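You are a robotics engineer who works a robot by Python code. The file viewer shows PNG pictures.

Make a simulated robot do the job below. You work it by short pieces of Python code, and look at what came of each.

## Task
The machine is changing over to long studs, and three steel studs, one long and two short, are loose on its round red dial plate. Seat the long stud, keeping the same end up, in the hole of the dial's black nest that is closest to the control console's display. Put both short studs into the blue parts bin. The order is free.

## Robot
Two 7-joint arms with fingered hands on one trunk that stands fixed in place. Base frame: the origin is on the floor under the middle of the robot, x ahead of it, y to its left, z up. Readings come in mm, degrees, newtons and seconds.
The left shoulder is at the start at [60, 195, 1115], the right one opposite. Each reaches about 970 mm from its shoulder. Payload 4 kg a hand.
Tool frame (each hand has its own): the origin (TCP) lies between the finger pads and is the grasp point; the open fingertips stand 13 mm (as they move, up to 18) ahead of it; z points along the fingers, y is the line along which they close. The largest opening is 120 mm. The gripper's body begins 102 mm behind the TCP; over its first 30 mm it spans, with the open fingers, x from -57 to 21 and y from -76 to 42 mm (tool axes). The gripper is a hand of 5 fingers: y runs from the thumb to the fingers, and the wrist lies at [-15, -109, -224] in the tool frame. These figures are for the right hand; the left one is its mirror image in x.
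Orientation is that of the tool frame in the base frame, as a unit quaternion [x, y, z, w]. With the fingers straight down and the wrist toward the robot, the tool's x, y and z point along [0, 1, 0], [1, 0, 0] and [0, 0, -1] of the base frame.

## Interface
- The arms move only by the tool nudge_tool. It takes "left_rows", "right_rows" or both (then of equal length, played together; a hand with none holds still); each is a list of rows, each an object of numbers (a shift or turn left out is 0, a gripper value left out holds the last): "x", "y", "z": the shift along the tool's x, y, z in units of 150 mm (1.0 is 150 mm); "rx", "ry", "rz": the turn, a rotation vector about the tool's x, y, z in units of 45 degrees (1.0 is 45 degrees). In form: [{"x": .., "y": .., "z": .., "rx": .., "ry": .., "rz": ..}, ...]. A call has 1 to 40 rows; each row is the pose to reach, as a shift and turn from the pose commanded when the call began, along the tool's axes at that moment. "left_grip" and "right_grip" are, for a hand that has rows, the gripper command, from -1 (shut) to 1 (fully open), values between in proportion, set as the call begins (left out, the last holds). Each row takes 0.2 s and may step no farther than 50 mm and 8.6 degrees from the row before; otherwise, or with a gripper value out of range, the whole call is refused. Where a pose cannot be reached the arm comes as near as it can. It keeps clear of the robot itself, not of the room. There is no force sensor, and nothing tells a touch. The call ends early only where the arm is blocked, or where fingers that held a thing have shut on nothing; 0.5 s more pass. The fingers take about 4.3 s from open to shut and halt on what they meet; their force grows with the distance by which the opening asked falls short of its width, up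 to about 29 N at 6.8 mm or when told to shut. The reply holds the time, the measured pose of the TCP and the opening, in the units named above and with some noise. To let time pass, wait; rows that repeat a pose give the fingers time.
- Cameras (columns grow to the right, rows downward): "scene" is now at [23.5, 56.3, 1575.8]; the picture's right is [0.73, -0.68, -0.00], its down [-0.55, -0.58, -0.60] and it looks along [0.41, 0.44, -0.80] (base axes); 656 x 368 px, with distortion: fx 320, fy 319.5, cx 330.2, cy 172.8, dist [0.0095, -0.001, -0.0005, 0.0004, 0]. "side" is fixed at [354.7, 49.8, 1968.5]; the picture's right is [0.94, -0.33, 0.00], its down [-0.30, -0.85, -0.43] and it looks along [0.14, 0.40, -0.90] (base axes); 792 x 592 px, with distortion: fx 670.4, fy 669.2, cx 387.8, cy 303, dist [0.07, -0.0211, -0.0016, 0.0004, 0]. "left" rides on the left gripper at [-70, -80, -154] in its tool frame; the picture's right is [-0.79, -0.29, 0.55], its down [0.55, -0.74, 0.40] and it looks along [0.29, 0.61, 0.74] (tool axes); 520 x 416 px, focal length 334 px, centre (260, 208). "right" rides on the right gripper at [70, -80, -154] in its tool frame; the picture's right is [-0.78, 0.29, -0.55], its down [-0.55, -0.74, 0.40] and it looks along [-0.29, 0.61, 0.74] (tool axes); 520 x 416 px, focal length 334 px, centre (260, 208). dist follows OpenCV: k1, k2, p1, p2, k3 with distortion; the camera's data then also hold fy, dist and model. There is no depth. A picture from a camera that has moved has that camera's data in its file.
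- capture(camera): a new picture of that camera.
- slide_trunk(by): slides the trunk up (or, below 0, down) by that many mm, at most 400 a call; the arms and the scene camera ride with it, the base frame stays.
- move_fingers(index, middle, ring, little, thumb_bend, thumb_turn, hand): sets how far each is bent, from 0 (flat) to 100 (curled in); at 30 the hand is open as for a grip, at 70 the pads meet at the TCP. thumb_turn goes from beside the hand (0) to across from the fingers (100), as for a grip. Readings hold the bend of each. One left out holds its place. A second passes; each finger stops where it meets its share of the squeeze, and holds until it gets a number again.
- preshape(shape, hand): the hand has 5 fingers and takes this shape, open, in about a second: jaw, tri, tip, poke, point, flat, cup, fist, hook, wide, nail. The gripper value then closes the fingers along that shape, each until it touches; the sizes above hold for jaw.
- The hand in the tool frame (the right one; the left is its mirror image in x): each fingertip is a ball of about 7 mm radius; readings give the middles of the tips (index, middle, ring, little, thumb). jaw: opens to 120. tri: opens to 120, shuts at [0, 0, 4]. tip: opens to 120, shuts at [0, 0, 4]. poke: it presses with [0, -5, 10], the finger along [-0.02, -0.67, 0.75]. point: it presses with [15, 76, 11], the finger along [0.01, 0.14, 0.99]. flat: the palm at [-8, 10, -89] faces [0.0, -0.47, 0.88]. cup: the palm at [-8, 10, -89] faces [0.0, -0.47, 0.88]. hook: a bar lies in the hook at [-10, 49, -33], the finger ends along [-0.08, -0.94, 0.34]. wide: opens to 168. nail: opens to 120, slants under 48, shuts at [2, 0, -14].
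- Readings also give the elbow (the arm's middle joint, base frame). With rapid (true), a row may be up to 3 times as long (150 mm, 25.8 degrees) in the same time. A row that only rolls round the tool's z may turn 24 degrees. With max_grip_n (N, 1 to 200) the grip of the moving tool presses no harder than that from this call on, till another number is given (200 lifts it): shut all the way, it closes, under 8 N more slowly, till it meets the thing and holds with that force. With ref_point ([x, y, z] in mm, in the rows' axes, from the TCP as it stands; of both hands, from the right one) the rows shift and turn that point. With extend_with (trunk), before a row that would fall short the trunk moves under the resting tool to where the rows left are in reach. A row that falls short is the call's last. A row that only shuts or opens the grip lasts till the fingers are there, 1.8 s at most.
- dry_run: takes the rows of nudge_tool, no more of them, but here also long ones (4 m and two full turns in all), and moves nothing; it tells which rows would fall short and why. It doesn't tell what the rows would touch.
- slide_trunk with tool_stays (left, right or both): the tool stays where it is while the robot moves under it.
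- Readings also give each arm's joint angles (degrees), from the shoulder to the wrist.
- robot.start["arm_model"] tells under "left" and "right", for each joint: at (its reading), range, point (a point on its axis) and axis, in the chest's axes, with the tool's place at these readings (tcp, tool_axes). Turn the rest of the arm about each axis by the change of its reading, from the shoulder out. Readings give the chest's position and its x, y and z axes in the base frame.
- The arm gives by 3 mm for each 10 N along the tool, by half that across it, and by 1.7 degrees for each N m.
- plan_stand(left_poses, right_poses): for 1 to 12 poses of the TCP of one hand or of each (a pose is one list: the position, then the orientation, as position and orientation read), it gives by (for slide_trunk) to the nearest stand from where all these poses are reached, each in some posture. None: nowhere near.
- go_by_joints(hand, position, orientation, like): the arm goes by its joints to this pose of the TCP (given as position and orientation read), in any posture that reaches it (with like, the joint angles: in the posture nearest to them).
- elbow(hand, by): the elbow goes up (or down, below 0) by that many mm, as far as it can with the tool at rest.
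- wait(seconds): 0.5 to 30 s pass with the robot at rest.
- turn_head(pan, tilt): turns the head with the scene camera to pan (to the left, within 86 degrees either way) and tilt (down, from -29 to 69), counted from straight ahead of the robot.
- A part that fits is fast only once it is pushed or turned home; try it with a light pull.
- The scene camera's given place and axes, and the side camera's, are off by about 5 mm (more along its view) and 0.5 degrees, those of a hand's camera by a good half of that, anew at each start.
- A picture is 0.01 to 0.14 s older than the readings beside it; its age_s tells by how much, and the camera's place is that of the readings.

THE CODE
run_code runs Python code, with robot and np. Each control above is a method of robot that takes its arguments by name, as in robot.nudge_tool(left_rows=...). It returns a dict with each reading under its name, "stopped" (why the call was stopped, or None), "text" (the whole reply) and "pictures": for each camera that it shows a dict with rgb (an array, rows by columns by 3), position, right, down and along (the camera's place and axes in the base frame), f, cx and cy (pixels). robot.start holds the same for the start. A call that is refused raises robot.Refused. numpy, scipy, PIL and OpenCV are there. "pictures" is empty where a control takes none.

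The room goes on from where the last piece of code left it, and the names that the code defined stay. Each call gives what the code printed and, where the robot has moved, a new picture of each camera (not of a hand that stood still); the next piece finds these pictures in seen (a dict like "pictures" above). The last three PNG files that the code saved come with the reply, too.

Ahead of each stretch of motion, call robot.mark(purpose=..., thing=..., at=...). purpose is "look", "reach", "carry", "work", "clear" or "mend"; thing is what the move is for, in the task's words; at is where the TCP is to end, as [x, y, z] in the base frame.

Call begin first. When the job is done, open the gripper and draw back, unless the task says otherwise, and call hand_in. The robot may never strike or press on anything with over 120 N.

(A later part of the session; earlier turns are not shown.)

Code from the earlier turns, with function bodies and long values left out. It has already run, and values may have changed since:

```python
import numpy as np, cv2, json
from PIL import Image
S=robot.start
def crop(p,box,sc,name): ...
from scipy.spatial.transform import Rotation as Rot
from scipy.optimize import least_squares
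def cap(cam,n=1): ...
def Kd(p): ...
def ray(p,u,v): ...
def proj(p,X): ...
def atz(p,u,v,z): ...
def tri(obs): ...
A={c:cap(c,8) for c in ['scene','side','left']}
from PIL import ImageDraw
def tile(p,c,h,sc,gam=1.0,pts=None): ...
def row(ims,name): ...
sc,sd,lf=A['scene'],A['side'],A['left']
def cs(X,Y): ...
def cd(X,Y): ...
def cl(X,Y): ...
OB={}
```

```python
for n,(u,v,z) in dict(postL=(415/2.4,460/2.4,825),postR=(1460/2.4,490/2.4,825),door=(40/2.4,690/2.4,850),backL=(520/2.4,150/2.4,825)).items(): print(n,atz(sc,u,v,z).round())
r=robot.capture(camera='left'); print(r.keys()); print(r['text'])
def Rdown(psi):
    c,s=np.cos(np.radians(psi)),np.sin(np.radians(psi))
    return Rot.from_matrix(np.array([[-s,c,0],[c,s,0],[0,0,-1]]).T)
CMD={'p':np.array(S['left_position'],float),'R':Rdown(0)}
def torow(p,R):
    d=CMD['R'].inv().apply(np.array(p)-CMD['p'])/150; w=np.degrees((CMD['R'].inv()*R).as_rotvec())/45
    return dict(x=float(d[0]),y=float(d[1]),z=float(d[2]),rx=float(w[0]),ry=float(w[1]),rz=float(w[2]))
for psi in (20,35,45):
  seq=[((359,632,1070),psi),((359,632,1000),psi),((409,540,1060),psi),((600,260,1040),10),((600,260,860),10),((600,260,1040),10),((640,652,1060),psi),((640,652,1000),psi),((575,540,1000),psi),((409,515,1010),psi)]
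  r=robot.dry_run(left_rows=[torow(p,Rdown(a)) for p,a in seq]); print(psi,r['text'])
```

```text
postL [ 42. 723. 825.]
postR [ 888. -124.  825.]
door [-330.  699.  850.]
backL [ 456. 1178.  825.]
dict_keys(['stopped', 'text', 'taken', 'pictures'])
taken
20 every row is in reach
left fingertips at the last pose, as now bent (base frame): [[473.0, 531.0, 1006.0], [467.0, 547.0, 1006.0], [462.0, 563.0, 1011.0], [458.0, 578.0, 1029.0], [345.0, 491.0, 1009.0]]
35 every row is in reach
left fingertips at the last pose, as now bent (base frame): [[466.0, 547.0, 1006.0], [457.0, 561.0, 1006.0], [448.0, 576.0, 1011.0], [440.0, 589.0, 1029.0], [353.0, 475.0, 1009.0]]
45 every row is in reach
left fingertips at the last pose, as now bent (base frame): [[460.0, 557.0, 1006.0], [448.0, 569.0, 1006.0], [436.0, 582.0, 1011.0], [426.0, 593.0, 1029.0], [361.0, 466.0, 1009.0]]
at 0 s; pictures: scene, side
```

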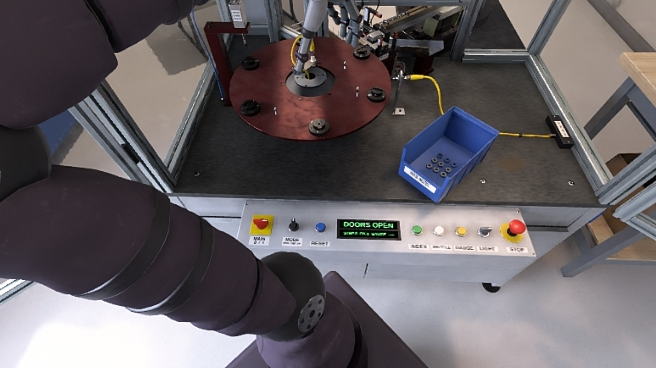

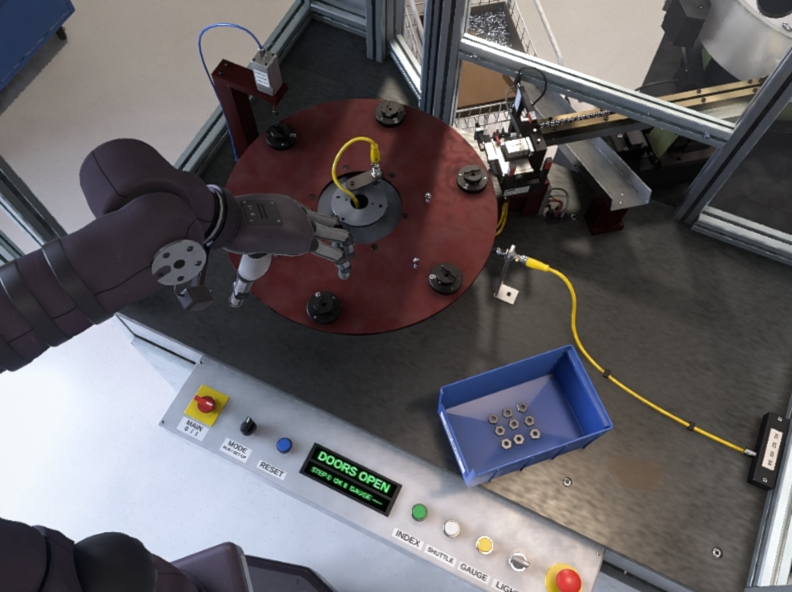

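```python
from scipy.interpolate import PchipInterpolator
LOG=[]
def show(r):
    R=Rot.from_quat(r['left_orientation']); e=np.degrees((R*CMD['R'].inv()).as_rotvec())
    print('t',r['time'],'stop',r['stopped'],'cmd',CMD['p'].round(1),'pos',r['left_position'],'roterr',e.round(2),'w',r['left_grip_width'])
    print('  tips',r['left_fingertips'],'bend',r['left_bend'],'elbow',r['left_elbow'],'chest',r['chest position'])
def play(poses,grip=None,**kw):
    rows=[torow(p,R) for p,R in poses]
    if grip is not None: kw['left_grip']=float(grip)
    r=robot.nudge_tool(left_rows=rows,**kw)
    CMD['p']=np.array(poses[-1][0],float);CMD['R']=poses[-1][1]
    LOG.append((CMD['p'].copy(),CMD['R'],r)); show(r)
    if r['stopped']: print(r['text'])
    return r
def path(wps,R1=None,step=35,nmin=2):
    pts=np.array([CMD['p']]+[np.array(w,float) for w in wps])
    s=np.r_[0,np.cumsum(np.linalg.norm(np.diff(pts,axis=0),axis=1)+1e-6)]
    f=PchipInterpolator(s/s[-1],pts,axis=0)
    R0=CMD['R']; R1=R0 if R1 is None else R1; w=(R0.inv()*R1).as_rotvec()
    n=int(max(nmin,np.ceil(1.35*s[-1]/step),np.ceil(1.35*np.degrees(np.linalg.norm(w))/7)))
    t=np.arange(1,n+1)/n; t=0.3*t+0.7*(3*t*t-2*t**3)
    return [(f(a),R0*Rot.from_rotvec(w*a)) for a in t]
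def g(w): return w/60-1
robot.mark(purpose='reach',thing='first short stud',at=[359,632,998])
r=robot.preshape(shape='tip',hand='left'); show(r)
r=play(path([(360,600,1110),(359,632,1055)],Rdown(30)),grip=g(40))
V={}
V['A1']=cap('left',6)
crop(V['A1'],(0,0,520,416),2.5,'a.png')
```

```text
t 0.9 stop None cmd [ 366.7  437.9 1236.2] pos [366.9, 437.7, 1236.5] roterr [ 0.    0.16 -0.08] w 120.0
  tips [[0.4, 67.3, 4.6], [8.3, -6.9, -52.8], [24.0, -11.2, -60.7], [37.9, -12.3, -67.5], [0.0, -67.2, 0.8]] bend [30.0, 92.0, 92.0, 93.0, 30.0, 97.0] elbow [-67.9, 288.3, 1434.6] chest [0.7, -0.2, 1114.7]
t 4.2 stop None cmd [ 359.  632. 1055.] pos [359.7, 630.7, 1056.4] roterr [-0.06 -0.1   0.25] w 40.3
  tips [[0.1, 26.8, 5.2], [7.6, -7.3, -56.3], [24.1, -10.3, -64.5], [36.9, -11.0, -72.5], [-1.0, -27.9, 4.3]] bend [57.0, 93.0, 95.0, 96.0, 57.0, 100.0] elbow [59.3, 331.3, 1444.3] chest [1.1, 0.2, 1114.7]
at 4 s; pictures: scene, left, side, a.png
```

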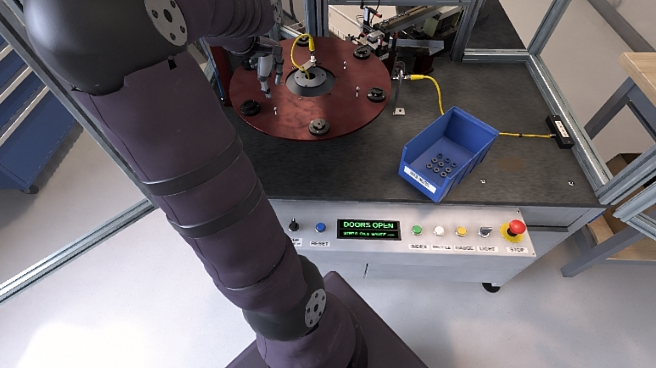

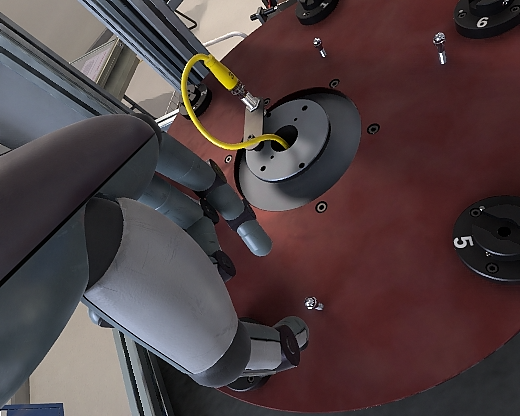

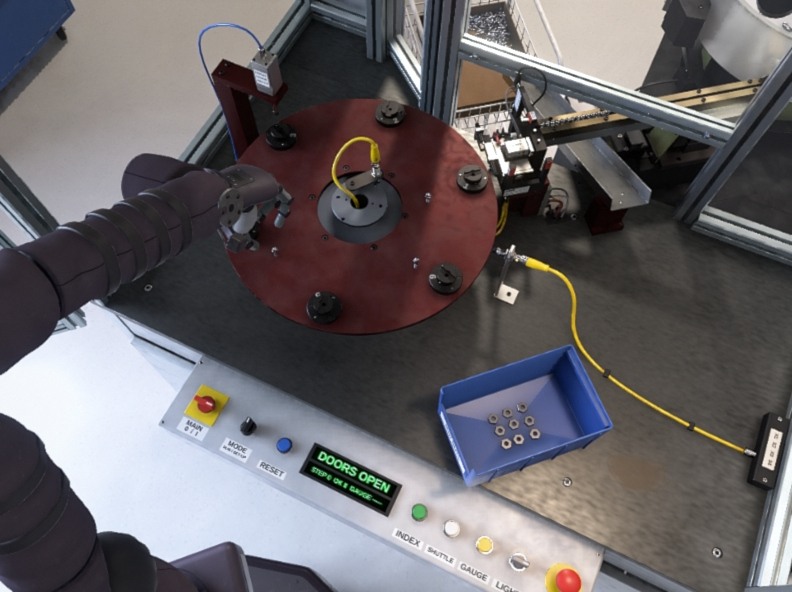

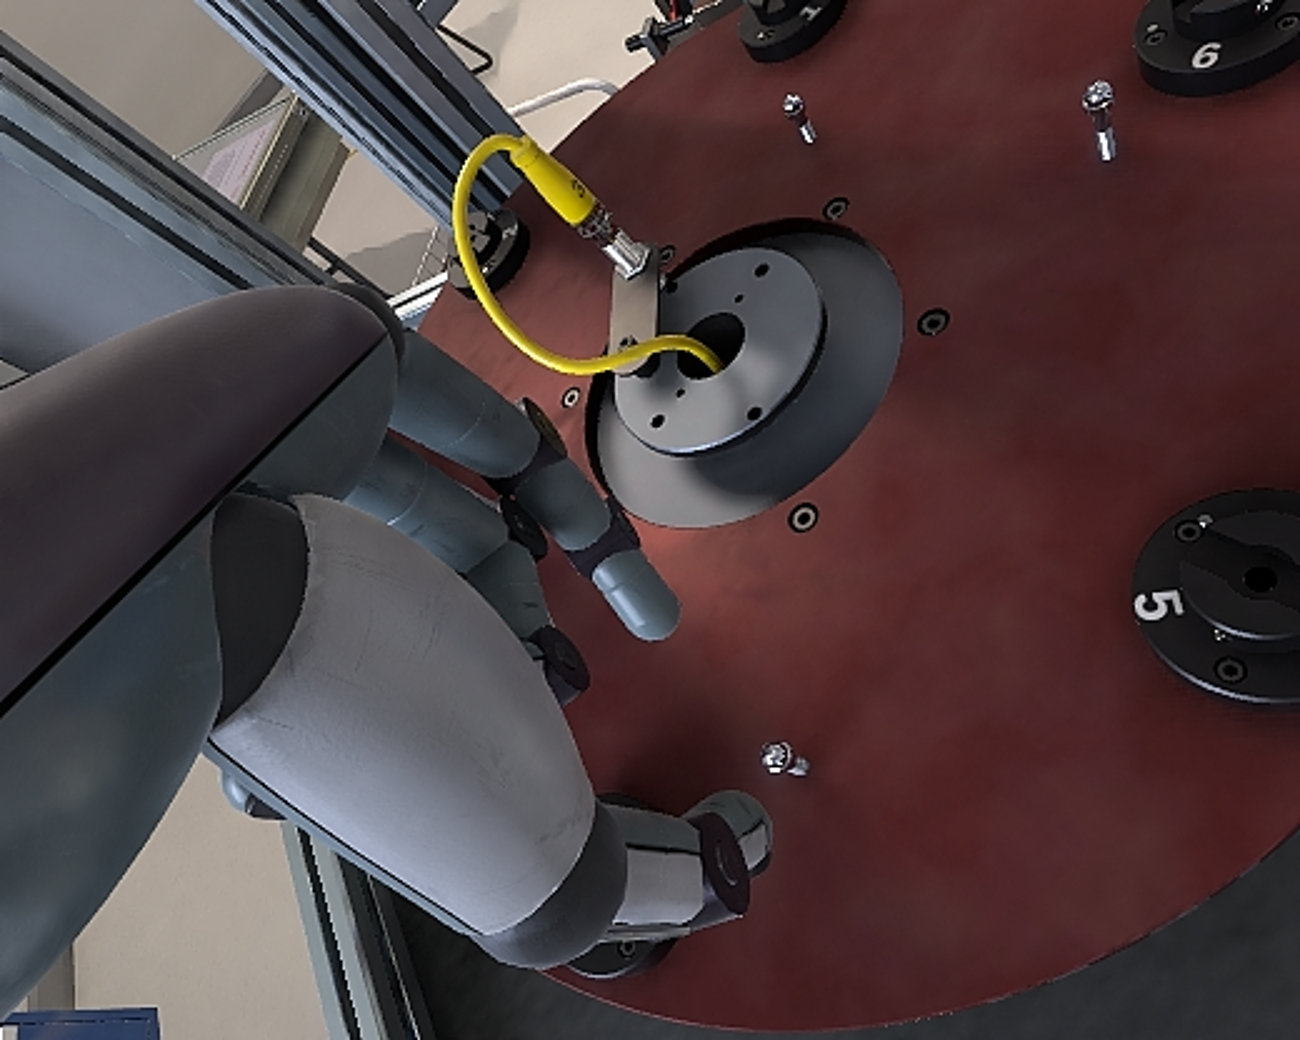

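```python
V['A1']=cap('left',16); V['sdA1']=cap('side',8); V['scA1']=cap('scene',8)
p=V['A1']
row([tile(p,c,22,12,.7) for c in [(313,304),(320,47),(440,48)]],'a.png')
row([tile(p,(485,238),46,9,.5),tile(p,(280,290),69,6,.7)],'b.png')
row([tile(V['sdA1'],(268,235),30,12,.7),tile(V['scA1'],(272,95),30,12,.7)],'c.png')
ps=[robot.capture(camera='left')['pictures']['left'] for _ in range(5)]
for q in ps: print(q['position'],q['along'],q['right'])
```

```text
[ 325.5  530.2 1211.2] [ 0.3873  0.5547 -0.7364] [ 0.1441 -0.8253 -0.5459]
[ 325.5  530.2 1211.2] [ 0.3873  0.5547 -0.7364] [ 0.1441 -0.8253 -0.5459]
[ 325.5  530.2 1211.2] [ 0.3873  0.5547 -0.7364] [ 0.1441 -0.8253 -0.5459]
[ 325.5  530.2 1211.2] [ 0.3873  0.5547 -0.7364] [ 0.1441 -0.8253 -0.5459]
[ 325.5  530.2 1211.2] [ 0.3873  0.5547 -0.7364] [ 0.1441 -0.8253 -0.5459]
at 4 s; pictures: a.png, b.png, c.png
```

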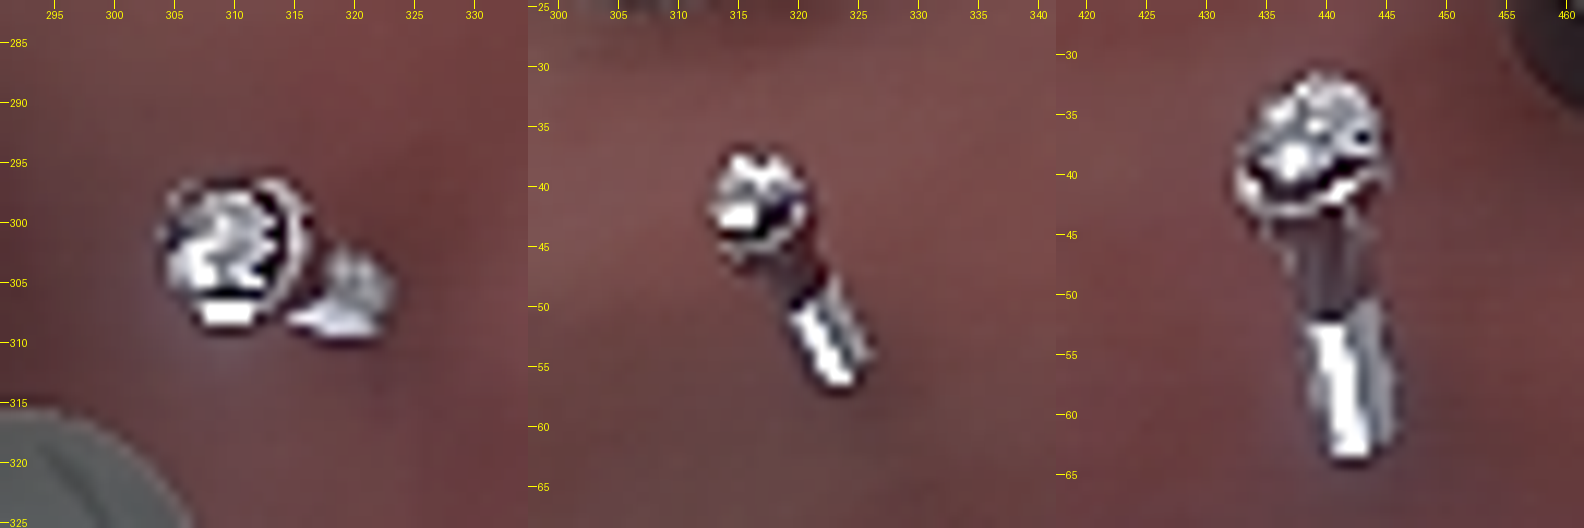

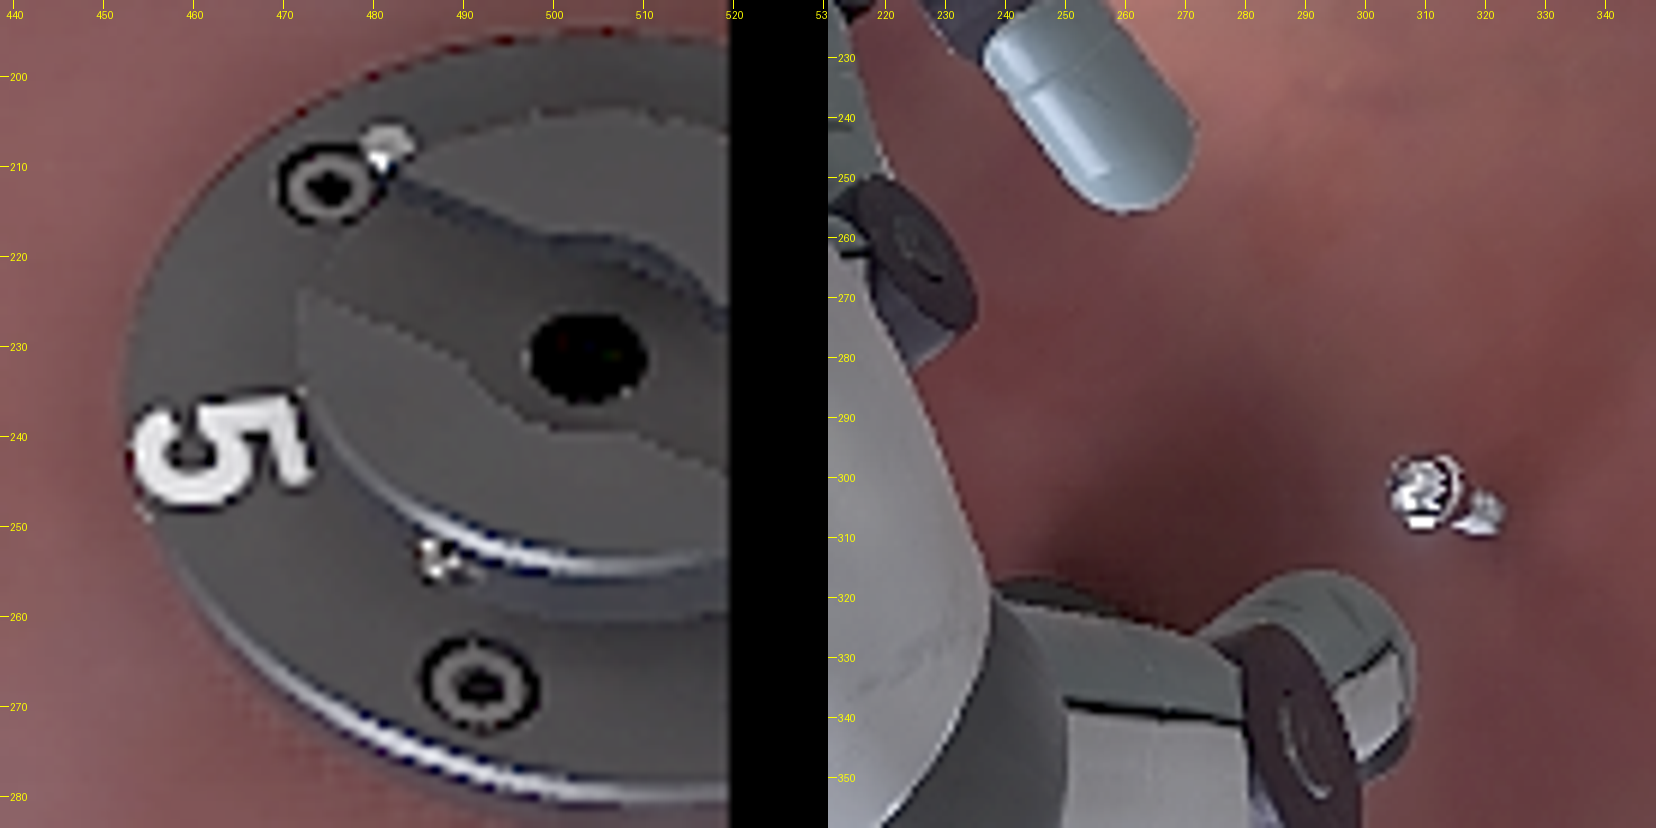

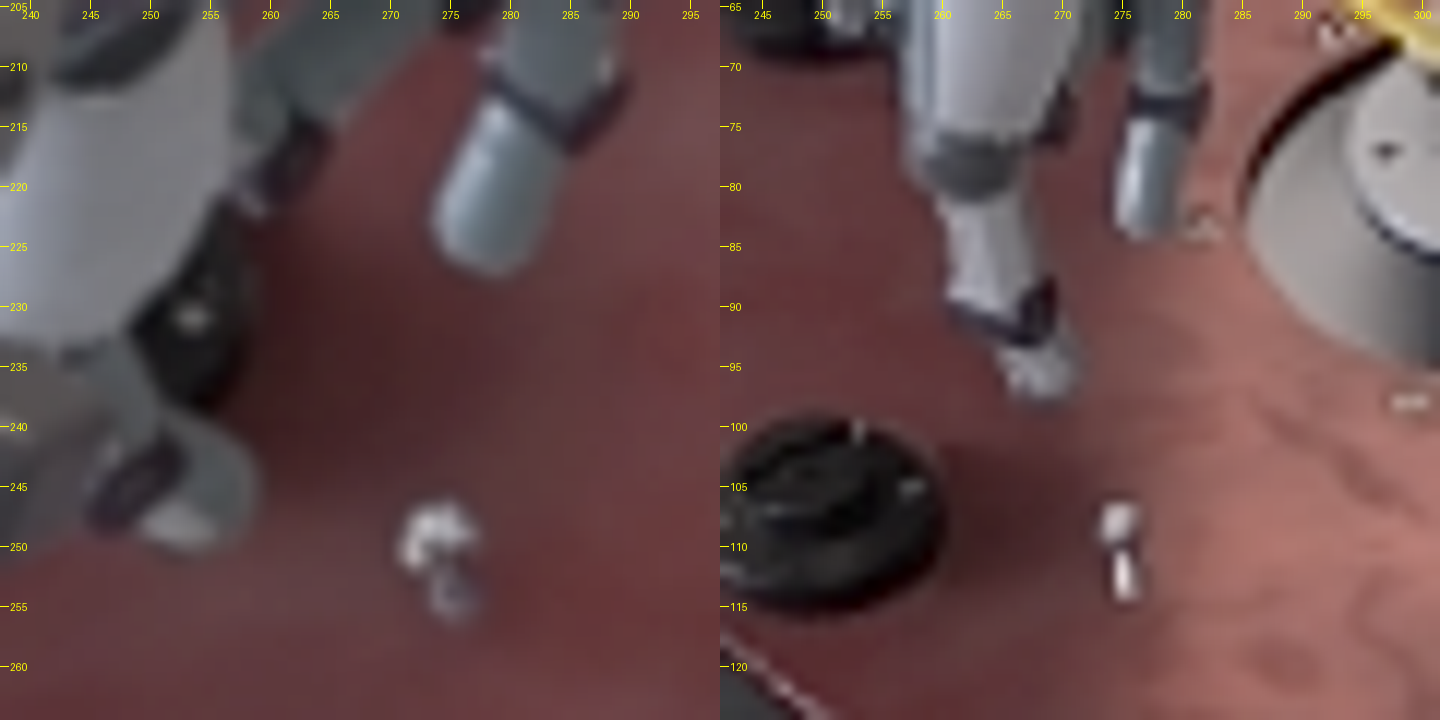

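```python
from scipy.ndimage import map_coordinates, gaussian_filter
from scipy.optimize import minimize
def sym(p,u,v,r,lim=2.0):
    G=gaussian_filter(np.sqrt(p['rgb'].astype(float).mean(2)),0.6)
    d=np.array([(a,b) for a in np.arange(-r,r+.1,.5) for b in np.arange(0,r+.1,.5) if a*a+b*b<=r*r])
    def f(c):
        a=map_coordinates(G,[c[1]+d[:,1],c[0]+d[:,0]],order=1);b=map_coordinates(G,[c[1]-d[:,1],c[0]-d[:,0]],order=1)
        return np.mean((a-b)**2)/(np.var(np.r_[a,b])+1e-6)
    gs=[(f((u+a,v+b)),u+a,v+b) for a in np.arange(-lim,lim+.1,.5) for b in np.arange(-lim,lim+.1,.5)]
    _,a,b=min(gs); o=minimize(f,[a,b],method='Nelder-Mead',options=dict(initial_simplex=[[a,b],[a+.3,b],[a,b+.3]],xatol=.02))
    return o.x[0],o.x[1],o.fun
V['sc']=sc;V['sd']=sd;V['L0']=lf
def vname(p): return [k for k,q in V.items() if q is p][0]
O=[]
for k,o in OB.items():
    if k.startswith('bin') or k=='hole6': continue
    for p,u,v in o:
        rr={'sc':2,'sd':3,'L0':3}[vname(p)]
        a,b,e=sym(p,u,v,rr,1.0); 
        if np.hypot(a-u,b-v)>1: a,b=u,v
        O.append((vname(p),k,a,b)); 
def add(vn,k,u,v,r=3,lim=1.5):
    a,b,e=sym(V[vn],u,v,r,lim) if r else (u,v,0); print(vn,k,round(a,2),round(b,2),'d',round(a-u,1),round(b-v,1),round(e,2))
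    global O
    O=[o for o in O if o[:2]!=(vn,k)]; O.append((vn,k,a,b))
f=lambda X,Y:(X/2.5-.5,Y/2.5-.5)
add('A1','hole5',503.8,231.3,8); add('A1','bolt1',*f(933,322),6); add('A1','bolt2',*f(836,208),4); add('A1','bolt0',*f(803,517),6); add('A1','bolt4',*f(571,397),4)
add('A1','h1',*f(762,270),4);add('A1','h2',*f(754,413),4);add('A1','h3',*f(657,421),4)
add('A1','s5a',475,212.3,6);add('A1','s5b',491.8,267.6,7)
f=lambda X,Y:(210+X/4-.5,80+Y/4-.5)
add('sdA1','h1',*f(682,503),2.5);add('sdA1','h2',*f(532,555),2.5);add('sdA1','h3',*f(513,468),2.5);add('sdA1','bolt0',326,238,3)
add('sd','s5a',330.6,296,0);add('sd','s5c',329,317.3,2.5)
add('L0','s5c',330,323,3);add('L0','s5b',317.8,351.3,3)
f=lambda X,Y:(210+X/6-.5,20+Y/6-.5)
add('scA1','h1',*f(678,329),2);add('scA1','h2',*f(577,394),1.5);add('scA1','h3',*f(525,345),2);add('scA1','bolt0',*f(537,470),2)
def camof(vn): return 'sc' if vn.startswith('sc') else 'sd' if vn.startswith('sd') else 'R' if vn.startswith('R') else 'L'
for k in sorted(set(o[1] for o in O)):
    ob=[(V[o[0]],o[2],o[3]) for o in O if o[1]==k]
    if len(ob)>1: X,e=tri(ob); print(k,X.round(1),e)
for vn in V: print(vn,V[vn]['position'],V[vn]['along'])
```

```text
A1 hole5 503.89 231.11 d 0.1 -0.2 0.09
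A1 bolt1 372.98 128.82 d 0.3 0.5 0.88
A1 bolt2 334.73 81.28 d 0.8 -1.4 1.26
A1 bolt0 321.09 206.89 d 0.4 0.6 0.26
A1 bolt4 228.23 158.88 d 0.3 0.6 0.82
A1 h1 304.18 107.65 d -0.1 0.1 0.01
A1 h2 301.2 165.05 d 0.1 0.4 0.11
A1 h3 262.66 168.08 d 0.4 0.2 0.01
A1 s5a 475.11 212.49 d 0.1 0.2 0.66
A1 s5b 491.75 267.76 d -0.0 0.2 0.34
sdA1 h1 380.14 205.51 d 0.1 0.3 0.01
sdA1 h2 342.49 218.79 d -0.0 0.5 0.5
sdA1 h3 337.76 196.66 d 0.0 0.2 0.01
sdA1 bolt0 325.34 236.46 d -0.7 -1.5 1.34
sd s5a 330.6 296 d 0.0 0 0
sd s5c 330.08 318.27 d 1.1 1.0 0.3
L0 s5c 330.33 323.0 d 0.3 -0.0 1.26
L0 s5b 317.74 351.41 d -0.1 0.1 0.53
scA1 h1 322.27 74.23 d -0.2 -0.1 0.06
scA1 h2 307.0 83.5 d 1.3 -1.7 2.64
scA1 h3 297.12 77.11 d 0.1 0.1 0.04
scA1 bolt0 299.0 98.06 d -0.0 0.2 0.5
bolt0 [451.5 648.8 968.2] [array([-0.9, -4.7]), array([-0.7,  0.4]), array([-0.6,  0.8])]
bolt1 [525.5 604.5 965.3] [array([-1.2,  1.7]), array([-0.1,  0.1]), array([-0.9, -0.5]), array([ 0.3, -5.4])]
bolt2 [597.4 645.2 967.8] [array([-1.1,  2. ]), array([ 0.2, -0.6]), array([-0.8, -5.7])]
bolt4 [ 447.4  695.4 1025.9] [array([ 3.5, -7.9]), array([-0.7,  0.7]), array([10.5, 25.4])]
foot [753.3 498.  833.8] [array([-1.2,  1.2]), array([-0.5, -1.2]), array([-0. , -2.7])]
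h1 [560.8 670.7 980.3] [array([-0.9, -5.1]), array([-0. , -0.4]), array([-0.9,  1.7])]
h2 [488.6 660.4 989.6] [array([ 0.2, -8.7]), array([-0.2, -0.1]), array([-1.9,  1.8])]
h3 [495.4 709.3 983.4] [array([-1.7, -5. ]), array([-0.2,  0.4]), array([-0.8,  1.3])]
hole5 [410.7 519.8 985.4] [array([-1.3,  1. ]), array([ 0.1, -0.6]), array([-1.3, -1.2]), array([ 4.6, -3.2])]
n1 [689.3 290.1 832.7] [array([-1.5,  1.1]), array([ 0.2, -1.5]), array([ 0.6, -2.6])]
n2 [660.8 289.6 833.4] [array([-1.5,  1.1]), array([ 0.2, -1.5]), array([ 0.7, -2.7])]
n3 [632.8 288.1 834.2] [array([-1.4,  1. ]), array([ 0.2, -1.4]), array([ 0.7, -2.6])]
n4 [690.2 264.7 832.3] [array([-1.3,  1. ]), array([ 0.3, -1.6]), array([ 0.8, -2.3])]
n5 [662.4 267.8 833.8] [array([-1.3,  1.1]), array([ 0.2, -1.8]), array([ 0.9, -2.6])]
n6 [635.1 264.7 833.6] [array([-1.5,  1.1]), array([ 0.3, -1.7]), array([ 0.9, -2.7])]
n7 [689.7 240.5 832.7] [array([-1.6,  1.2]), array([ 0.5, -1.9]), array([ 1. , -2.8])]
n8 [659.1 241.  833.4] [array([-1.5,  1.2]), array([ 0.4, -1.9]), array([ 1. , -2.7])]
n9 [636.2 240.8 833.3] [array([-1.4,  1.1]), array([ 0.4, -1.8]), array([ 1.1, -2.5])]
pin5 [390.  501.  988.5] [array([-0.8,  0.1]), array([-0.2, -0.1]), array([ 0.4, -2. ])]
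s5a [427.1 535.2 972.8] [array([0.6, 0.6]), array([ 0.1, -0.2])]
s5b [391.  530.2 969.5] [array([0.2, 0.9]), array([-0.2, -0.4])]
s5c [414.4 500.  966.8] [array([ 0. , -0.4]), array([0.5, 0.1])]
A1 [ 325.5  530.2 1211.2] [ 0.3873  0.5547 -0.7364]
sdA1 [ 354.7   49.8 1968.5] [ 0.1423  0.4012 -0.9049]
scA1 [  23.8   56.9 1575.8] [ 0.4108  0.4398 -0.7986]
sc [  23.5   56.3 1575.8] [ 0.411   0.4401 -0.7984]
sd [ 354.7   49.8 1968.5] [ 0.1423  0.4012 -0.9049]
L0 [ 287.6  367.2 1392.2] [ 0.6109  0.287  -0.7378]
at 4 s; pictures: none, as the robot has not moved
```

```python
O=[o for o in O if o[:2]!=('A1','bolt4')]
row([tile(V['A1'],c,10,18,.6) for c in [(373,128),(334,83),(321,207),(228,159)]],'a.png')
row([tile(V['sdA1'],(359,207),55,12,.6)],'b.png')
row([tile(V['scA1'],(310,80),35,14,.6),tile(V['L0'],(247,288),10,18,.6)],'c.png')
```

```text
at 4 s; pictures: a.png, b.png, c.png
```

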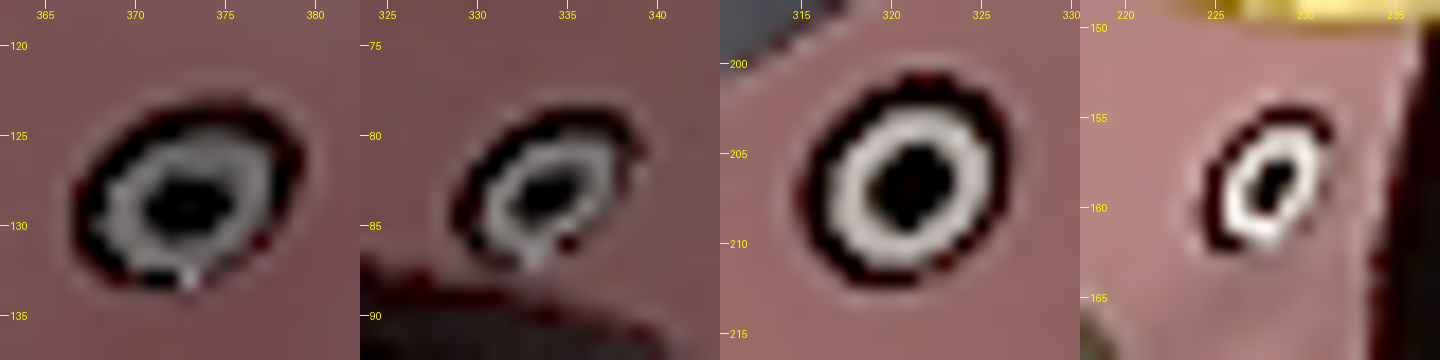

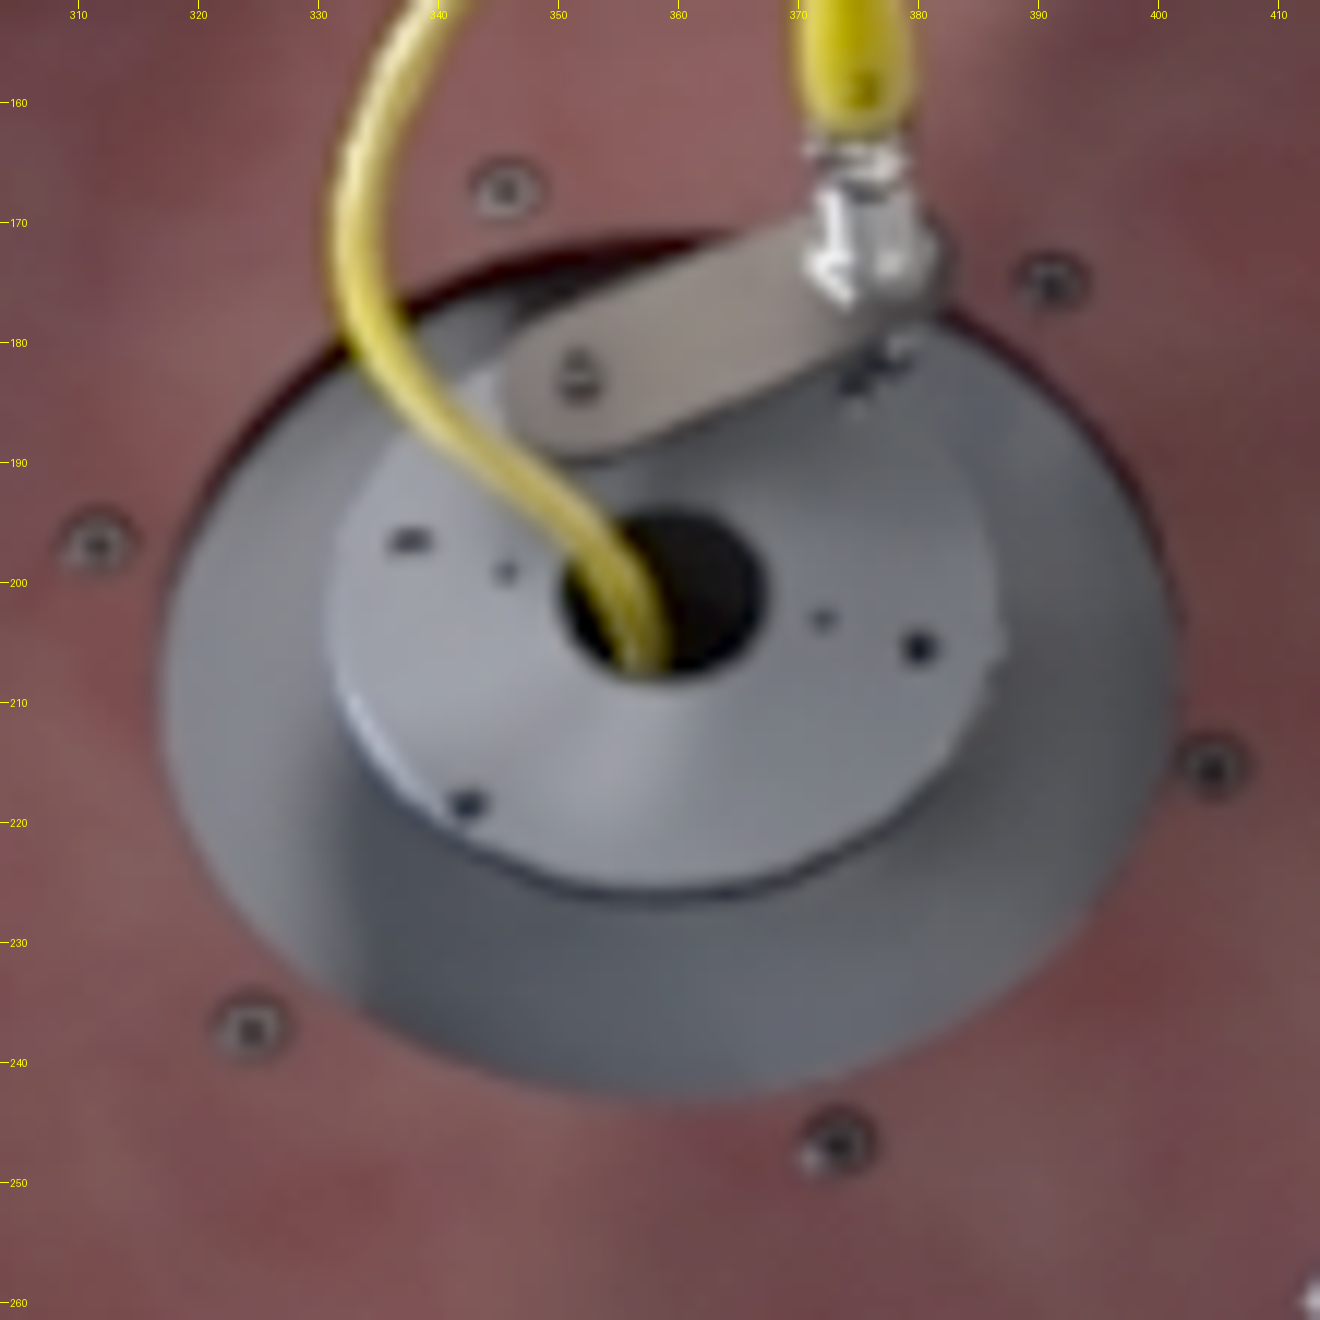

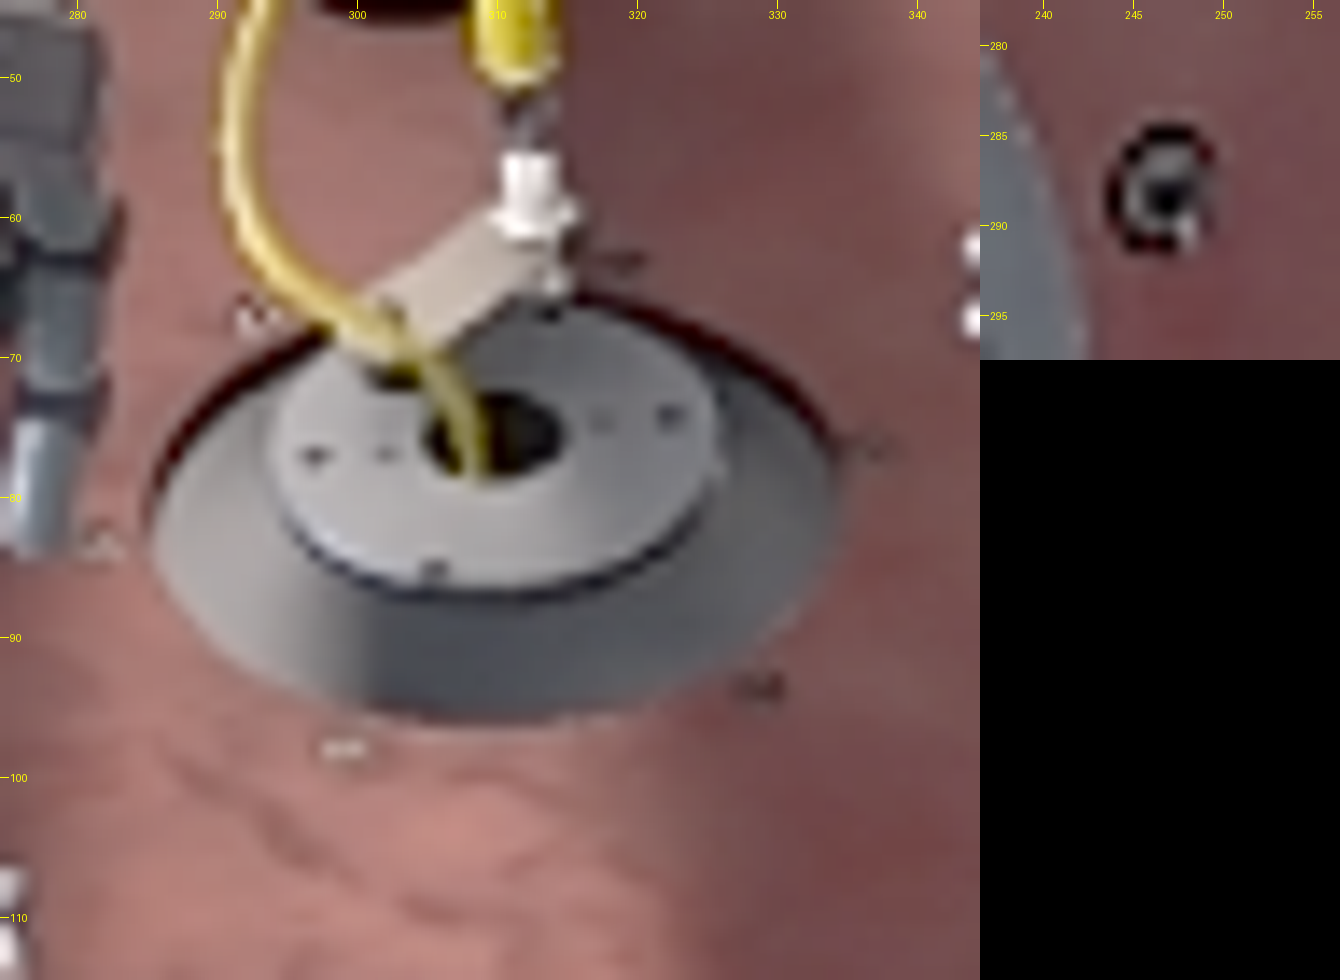

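```python
O=[o for o in O if not(o[1].startswith('bolt')) and o[:2]!=('sd','s5c')]
def put(vn,d):
    global O
    for k,(u,v) in d.items():
        O=[o for o in O if o[:2]!=(vn,k)]; O.append((vn,k,u,v))
put('A1',dict(bolt1=(372.9,128.9),bolt2=(333.9,83.3),bolt0=(321.1,206.9),bolt5=(228.1,158.8),h5=(295.0,119.0),h6=(271.8,156.7)))
put('sdA1',dict(bolt0=(324.5,237.3),bolt1=(373.4,246.9),bolt2=(404.5,215.6),bolt3=(391.1,175.2),bolt5=(345.8,167.4),bolt4=(311.7,196.9),h2=(342.4,218.5),h5=(372.1,203),h6=(345.7,199.1),s5c=(329,317.3)))
put('scA1',dict(bolt0=(299,98),bolt1=(328.8,93.7),bolt2=(336.8,76.5),bolt3=(319,63.1),bolt4=(281.6,83.4),h2=(305.5,85.2),h5=(317.4,74.6),h6=(302,76.9)))
put('L0',dict(bolt1=(246.7,288.4),s5c=(330,323)))
# fingertip ties: (view, world point, u, v, sigma px)
r=LOG[-1][2]
def tipw(r,i): return np.array(r['left_position'])+Rot.from_quat(r['left_orientation']).apply(r['left_fingertips'][i])
T=[('A1',tipw(r,0),260.3,243.6,1.3),('A1',tipw(r,4),293,331,3),('sdA1',tipw(r,0),278.4,222.7,.8),('scA1',tipw(r,0),277,82,.7),
   ('L0',tipw(S,0),100+421/4-.5,170+175/4-.5,1.6),('L0',tipw(S,1),100+517/4-.5,170+141/4-.5,30)]
for t in T: print(t[0],proj(V[t[0]],t[1]).round(1),t[2:4])
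print([proj(lf,tipw(S,i)).round(1) for i in range(5)])
```

```text
A1 [262.4 247. ] (260.3, 243.6)
A1 [295.1 332.5] (293, 331)
sdA1 [279.8 224.7] (278.4, 222.7)
scA1 [276.3  86.4] (277, 82)
L0 [253.  195.2] (204.75, 213.25)
L0 [233.4 209.1] (228.75, 204.75)
[array([253. , 195.2]), array([233.4, 209.1]), array([210.1, 219.1]), array([175.7, 220.7]), array([323. , 422.6])]
at 4 s; pictures: none, as the robot has not moved
```

```python
T=T[:4]+[('L0',tipw(S,0),249.2,190.8,2),('L0',tipw(S,1),228.8,204.8,2),('L0',tipw(S,2),205.5,214.3,2)]
def adj(p,x):
    q=dict(p); M=np.stack([p['right'],p['down'],p['along']],1); U,_,Wt=np.linalg.svd(M); M=U@Wt
    q['position']=p['position']+M@x[:3]; M2=M@Rot.from_rotvec(np.radians(x[3:])).as_matrix()
    q['right'],q['down'],q['along']=M2.T; return q
def pj(p,X):
    d=np.atleast_2d(X)-p['position'];z=d@p['along'];x=d@p['right']/z;y=d@p['down']/z
    if 'dist' in p:
        k1,k2,p1,p2,k3=p['dist'];r2=x*x+y*y;m=1+k1*r2+k2*r2*r2
        x,y=x*m+2*p1*x*y+p2*(r2+2*x*x),y*m+p1*(r2+2*y*y)+2*p2*x*y
    return np.stack([p['f']*x+p['cx'],p.get('fy',p['f'])*y+p['cy']],1)
def BA(verbose=True,sv=(0.35,0.07)):
    global CAL,PT,W
    cams=['sc','sd','L']; views=sorted(set(o[0] for o in O)|set(t[0] for t in T))
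    names=[k for k in sorted(set(o[1] for o in O)) if len(set((o[0] if camof(o[0])=='L' else camof(o[0])) for o in O if o[1]==k))>1]
    ob=[o for o in O if o[1] in names]
    X0=[tri([(V[o[0]],o[2],o[3]) for o in ob if o[1]==k])[0] for k in names]
    nc=18;nv=6*len(views)
    byv={v:([names.index(o[1]) for o in ob if o[0]==v],np.array([o[2:4] for o in ob if o[0]==v]).reshape(-1,2)) for v in views}
    def un(x):
        C=dict(zip(cams,x[:nc].reshape(-1,6)));D=dict(zip(views,x[nc:nc+nv].reshape(-1,6)));P=x[nc+nv:].reshape(-1,3)
        return C,D,P,{v:adj(V[v],C[camof(v)]+D[v]) for v in views}
    def res(x):
        C,D,P,Wv=un(x);R=[]
        for v in views:
            i,uv=byv[v]
            if len(i): R.append(((pj(Wv[v],P[i])-uv)/0.3).ravel())
            R.append(D[v]/(np.repeat(sv,3) if camof(v)!='sd' else np.repeat([.01,.001],3)))
        for v,X,a,b,s in T:R.append((pj(Wv[v],X)[0]-[a,b])/s)
        R+= [C['sc']/[5,5,8,.5,.5,.5],C['sd']/[5,5,8,.5,.5,.5],C['L']/[3,3,4,.3,.3,.3]]
        bz=np.array([P[i,2] for i,k in enumerate(names) if k.startswith('bolt')]);R.append((bz-bz.mean())/.2)
        return np.concatenate(R)
    o=least_squares(res,np.r_[np.zeros(nc+nv),np.ravel(X0)],loss='soft_l1',f_scale=2)
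    CAL,D,P,W=un(o.x);PT=dict(zip(names,P))
    cov=np.linalg.inv(o.jac.T@o.jac);sg=np.sqrt(np.diag(cov))
    for i,c in enumerate(cams):print(c,CAL[c].round(2),'+-',sg[6*i:6*i+6].round(2))
    for v in views:
        i,uv=byv[v]
        if len(i):
            e=pj(W[v],P[i])-uv; print(' view',v,D[v].round(2),'rms',np.sqrt((e**2).mean()).round(2),[(names[j],ee.round(1)) for j,ee in zip(i,e) if np.abs(ee).max()>.7])
    if verbose:
        for i,k in enumerate(names):print(k,P[i].round(1),sg[nc+nv+3*i:nc+nv+3*i+3].round(1))
    print('tips',[(v,(pj(W[v],X)[0]-[a,b]).round(1)) for v,X,a,b,s in T])
put('A1',dict(Ah=(309.3,302.3),Bh=(438.7,37.2),Ch=(316.7,41.2)))
put('sdA1',dict(Ah=(274.0,249.0),Bh=(415.3,259.6),Ch=(427.4,195.0)))
put('scA1',dict(Ah=(274.6,108.0),Bh=(357.1,87.6),Ch=(344.8,62.2)))
put('L0',dict(Ah=(248,410.8),Bh=(257.8,236)))
BA()
for n,(u,v) in dict(Ab=(319.6,305.8),Bb=(442.7,61.3),Cb=(324,54.8)).items(): print(n,atz(W['A1'],u,v,PT['bolt0'][2]+.5))
```

```text
sc [-0.08  2.05  4.97 -0.57 -0.25 -0.01] +- [3.06 3.06 3.32 0.2  0.19 0.21]
sd [-0.54 -1.52  6.19 -0.16  0.11 -0.34] +- [3.75 3.45 3.73 0.18 0.2  0.21]
L [1.39 2.98 3.92 0.17 0.12 0.05] +- [0.8  0.74 1.9  0.16 0.17 0.17]
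 view A1 [-0.14 -0.02  0.02  0.01 -0.02  0.03] rms 0.07 []
 view L0 [ 0.16  0.05  0.01 -0.    0.03 -0.02] rms 0.1 []
 view sc [-0.03 -0.01 -0.01  0.01 -0.01 -0.01] rms 0.09 []
 view scA1 [ 0.02  0.02  0.02 -0.02  0.    0.01] rms 0.14 []
 view sd [ 0. -0. -0.  0.  0.  0.] rms 0.1 []
 view sdA1 [-0.  0.  0. -0. -0. -0.] rms 0.08 []
Ah [363.7 648.7 970.6] [0.8 1.7 2.8]
Bh [581.  546.8 980. ] [1.6 1.6 2.3]
Ch [647.5 664.8 973. ] [1.9 2.1 2.5]
bolt0 [453.1 654.7 950.6] [1.1 1.7 2.5]
bolt1 [527.5 608.7 950.6] [1.4 1.7 2.4]
bolt2 [600.3 651.  950.6] [1.7 2.  2.5]
bolt3 [606.6 740.3 950.6] [1.7 2.4 2.5]
bolt4 [456.3 742.3 950.6] [1.2 2.1 2.5]
bolt5 [533.7 783.8 950.6] [1.4 2.4 2.5]
foot [761.2 503.3 811.9] [3.3 2.4 4.5]
h1 [563.1 675.4 966.1] [1.6 2.  2.5]
h2 [492.5 671.5 965.9] [1.3 1.9 2.5]
h3 [498.4 717.2 965.7] [1.4 2.1 2.6]
h5 [551.6 685.  965.9] [1.5 2.  2.5]
h6 [510.1 707.6 965.9] [1.4 2.1 2.6]
hole5 [412.2 522.9 970.2] [1.1 1.2 2.2]
n1 [694.9 291.3 814.5] [3.2 1.8 4.3]
n2 [666.1 290.7 814.8] [3.  1.8 4.2]
n3 [637.9 289.1 815.4] [2.9 1.7 4.1]
n4 [695.6 265.3 814.8] [3.2 1.8 4.3]
n5 [667.7 268.5 815.5] [3.1 1.8 4.2]
n6 [640.2 265.4 815. ] [2.9 1.7 4.1]
n7 [695.  240.9 815. ] [3.3 1.8 4.3]
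n8 [664.2 241.3 815.4] [3.1 1.8 4.2]
n9 [641.  241.1 815.4] [3.  1.7 4.1]
pin5 [392.9 508.4 965.9] [1.1 1.4 2.8]
s5a [428.8 536.5 963.7] [1.1 1.3 2.3]
s5b [391.8 531.4 961.7] [1.1 1.2 2.4]
s5c [414.8 500.5 963.5] [1.2 1.5 3.2]
tips [('A1', array([-0.5,  0.3])), ('A1', array([ 0.1, -0.5])), ('sdA1', array([ 0.2, -0. ])), ('scA1', array([ 0.3, -0.4])), ('L0', array([0.5, 0.6])), ('L0', array([1. , 0.9])), ('L0', array([0.7, 1.6]))]
Ab [364.56847439 649.03441308 951.10213972]
Bb [582.80497867 547.49276391 951.10213972]
Cb [649.39568497 665.83959985 951.10213972]
at 4 s; pictures: none, as the robot has not moved
```

```python
robot.mark(purpose='reach',thing='first short stud',at=[364,649,972])
r=play(path([(363.6,649.4,997)],step=25),grip=g(34))
V['A2']=cap('left',12);V['sdA2']=cap('side',8);V['scA2']=cap('scene',8); RD={'A2':r,'A1':LOG[0][2]}
q=adj(V['A2'],CAL['L'])
pts=pj(q,np.array(list(PT.values())+[tipw(r,0),tipw(r,4)]))
for k,a in zip(list(PT)+['i','t'],pts):
    if 0<a[0]<520 and 0<a[1]<416: print(k,a.round(1))
row([tile(V['A2'],(280,285),60,10,.7,pts)],'a.png')
row([tile(V['sdA2'],(272,242),25,14,.7,pj(adj(V['sdA2'],CAL['sd']),np.array([tipw(r,0),tipw(r,4)]))),tile(V['scA2'],(274,102),25,14,.7,pj(adj(V['scA2'],CAL['sc']),np.array([tipw(r,0),tipw(r,4)])))],'c.png')
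```

```text
t 5.5 stop None cmd [363.6 649.4 997. ] pos [363.5, 647.7, 998.9] roterr [-0.06 -0.1   0.25] w 34.4
  tips [[-0.4, 24.3, 5.0], [9.1, -6.6, -54.8], [24.1, -10.3, -66.3], [36.9, -11.0, -72.5], [0.4, -23.5, 2.7]] bend [58.0, 93.0, 95.0, 96.0, 58.0, 100.0] elbow [111.2, 350.5, 1428.5] chest [1.7, 0.0, 1115.5]
Ah [291.4 291.6]
bolt0 [309.5 178.1]
bolt1 [372.1  83.8]
bolt2 [326.5  38. ]
bolt3 [249.3  66.3]
bolt4 [222.  190.4]
bolt5 [205.8 131.2]
h1 [291.1  65. ]
h2 [286.1 129.3]
h3 [241.8 136.3]
h5 [280.3  78.6]
h6 [252.5 122.8]
s5a [507.4 170.7]
i [260.1 246.6]
t [284.6 323.3]
at 6 s; pictures: scene, left, side, a.png, c.png
```

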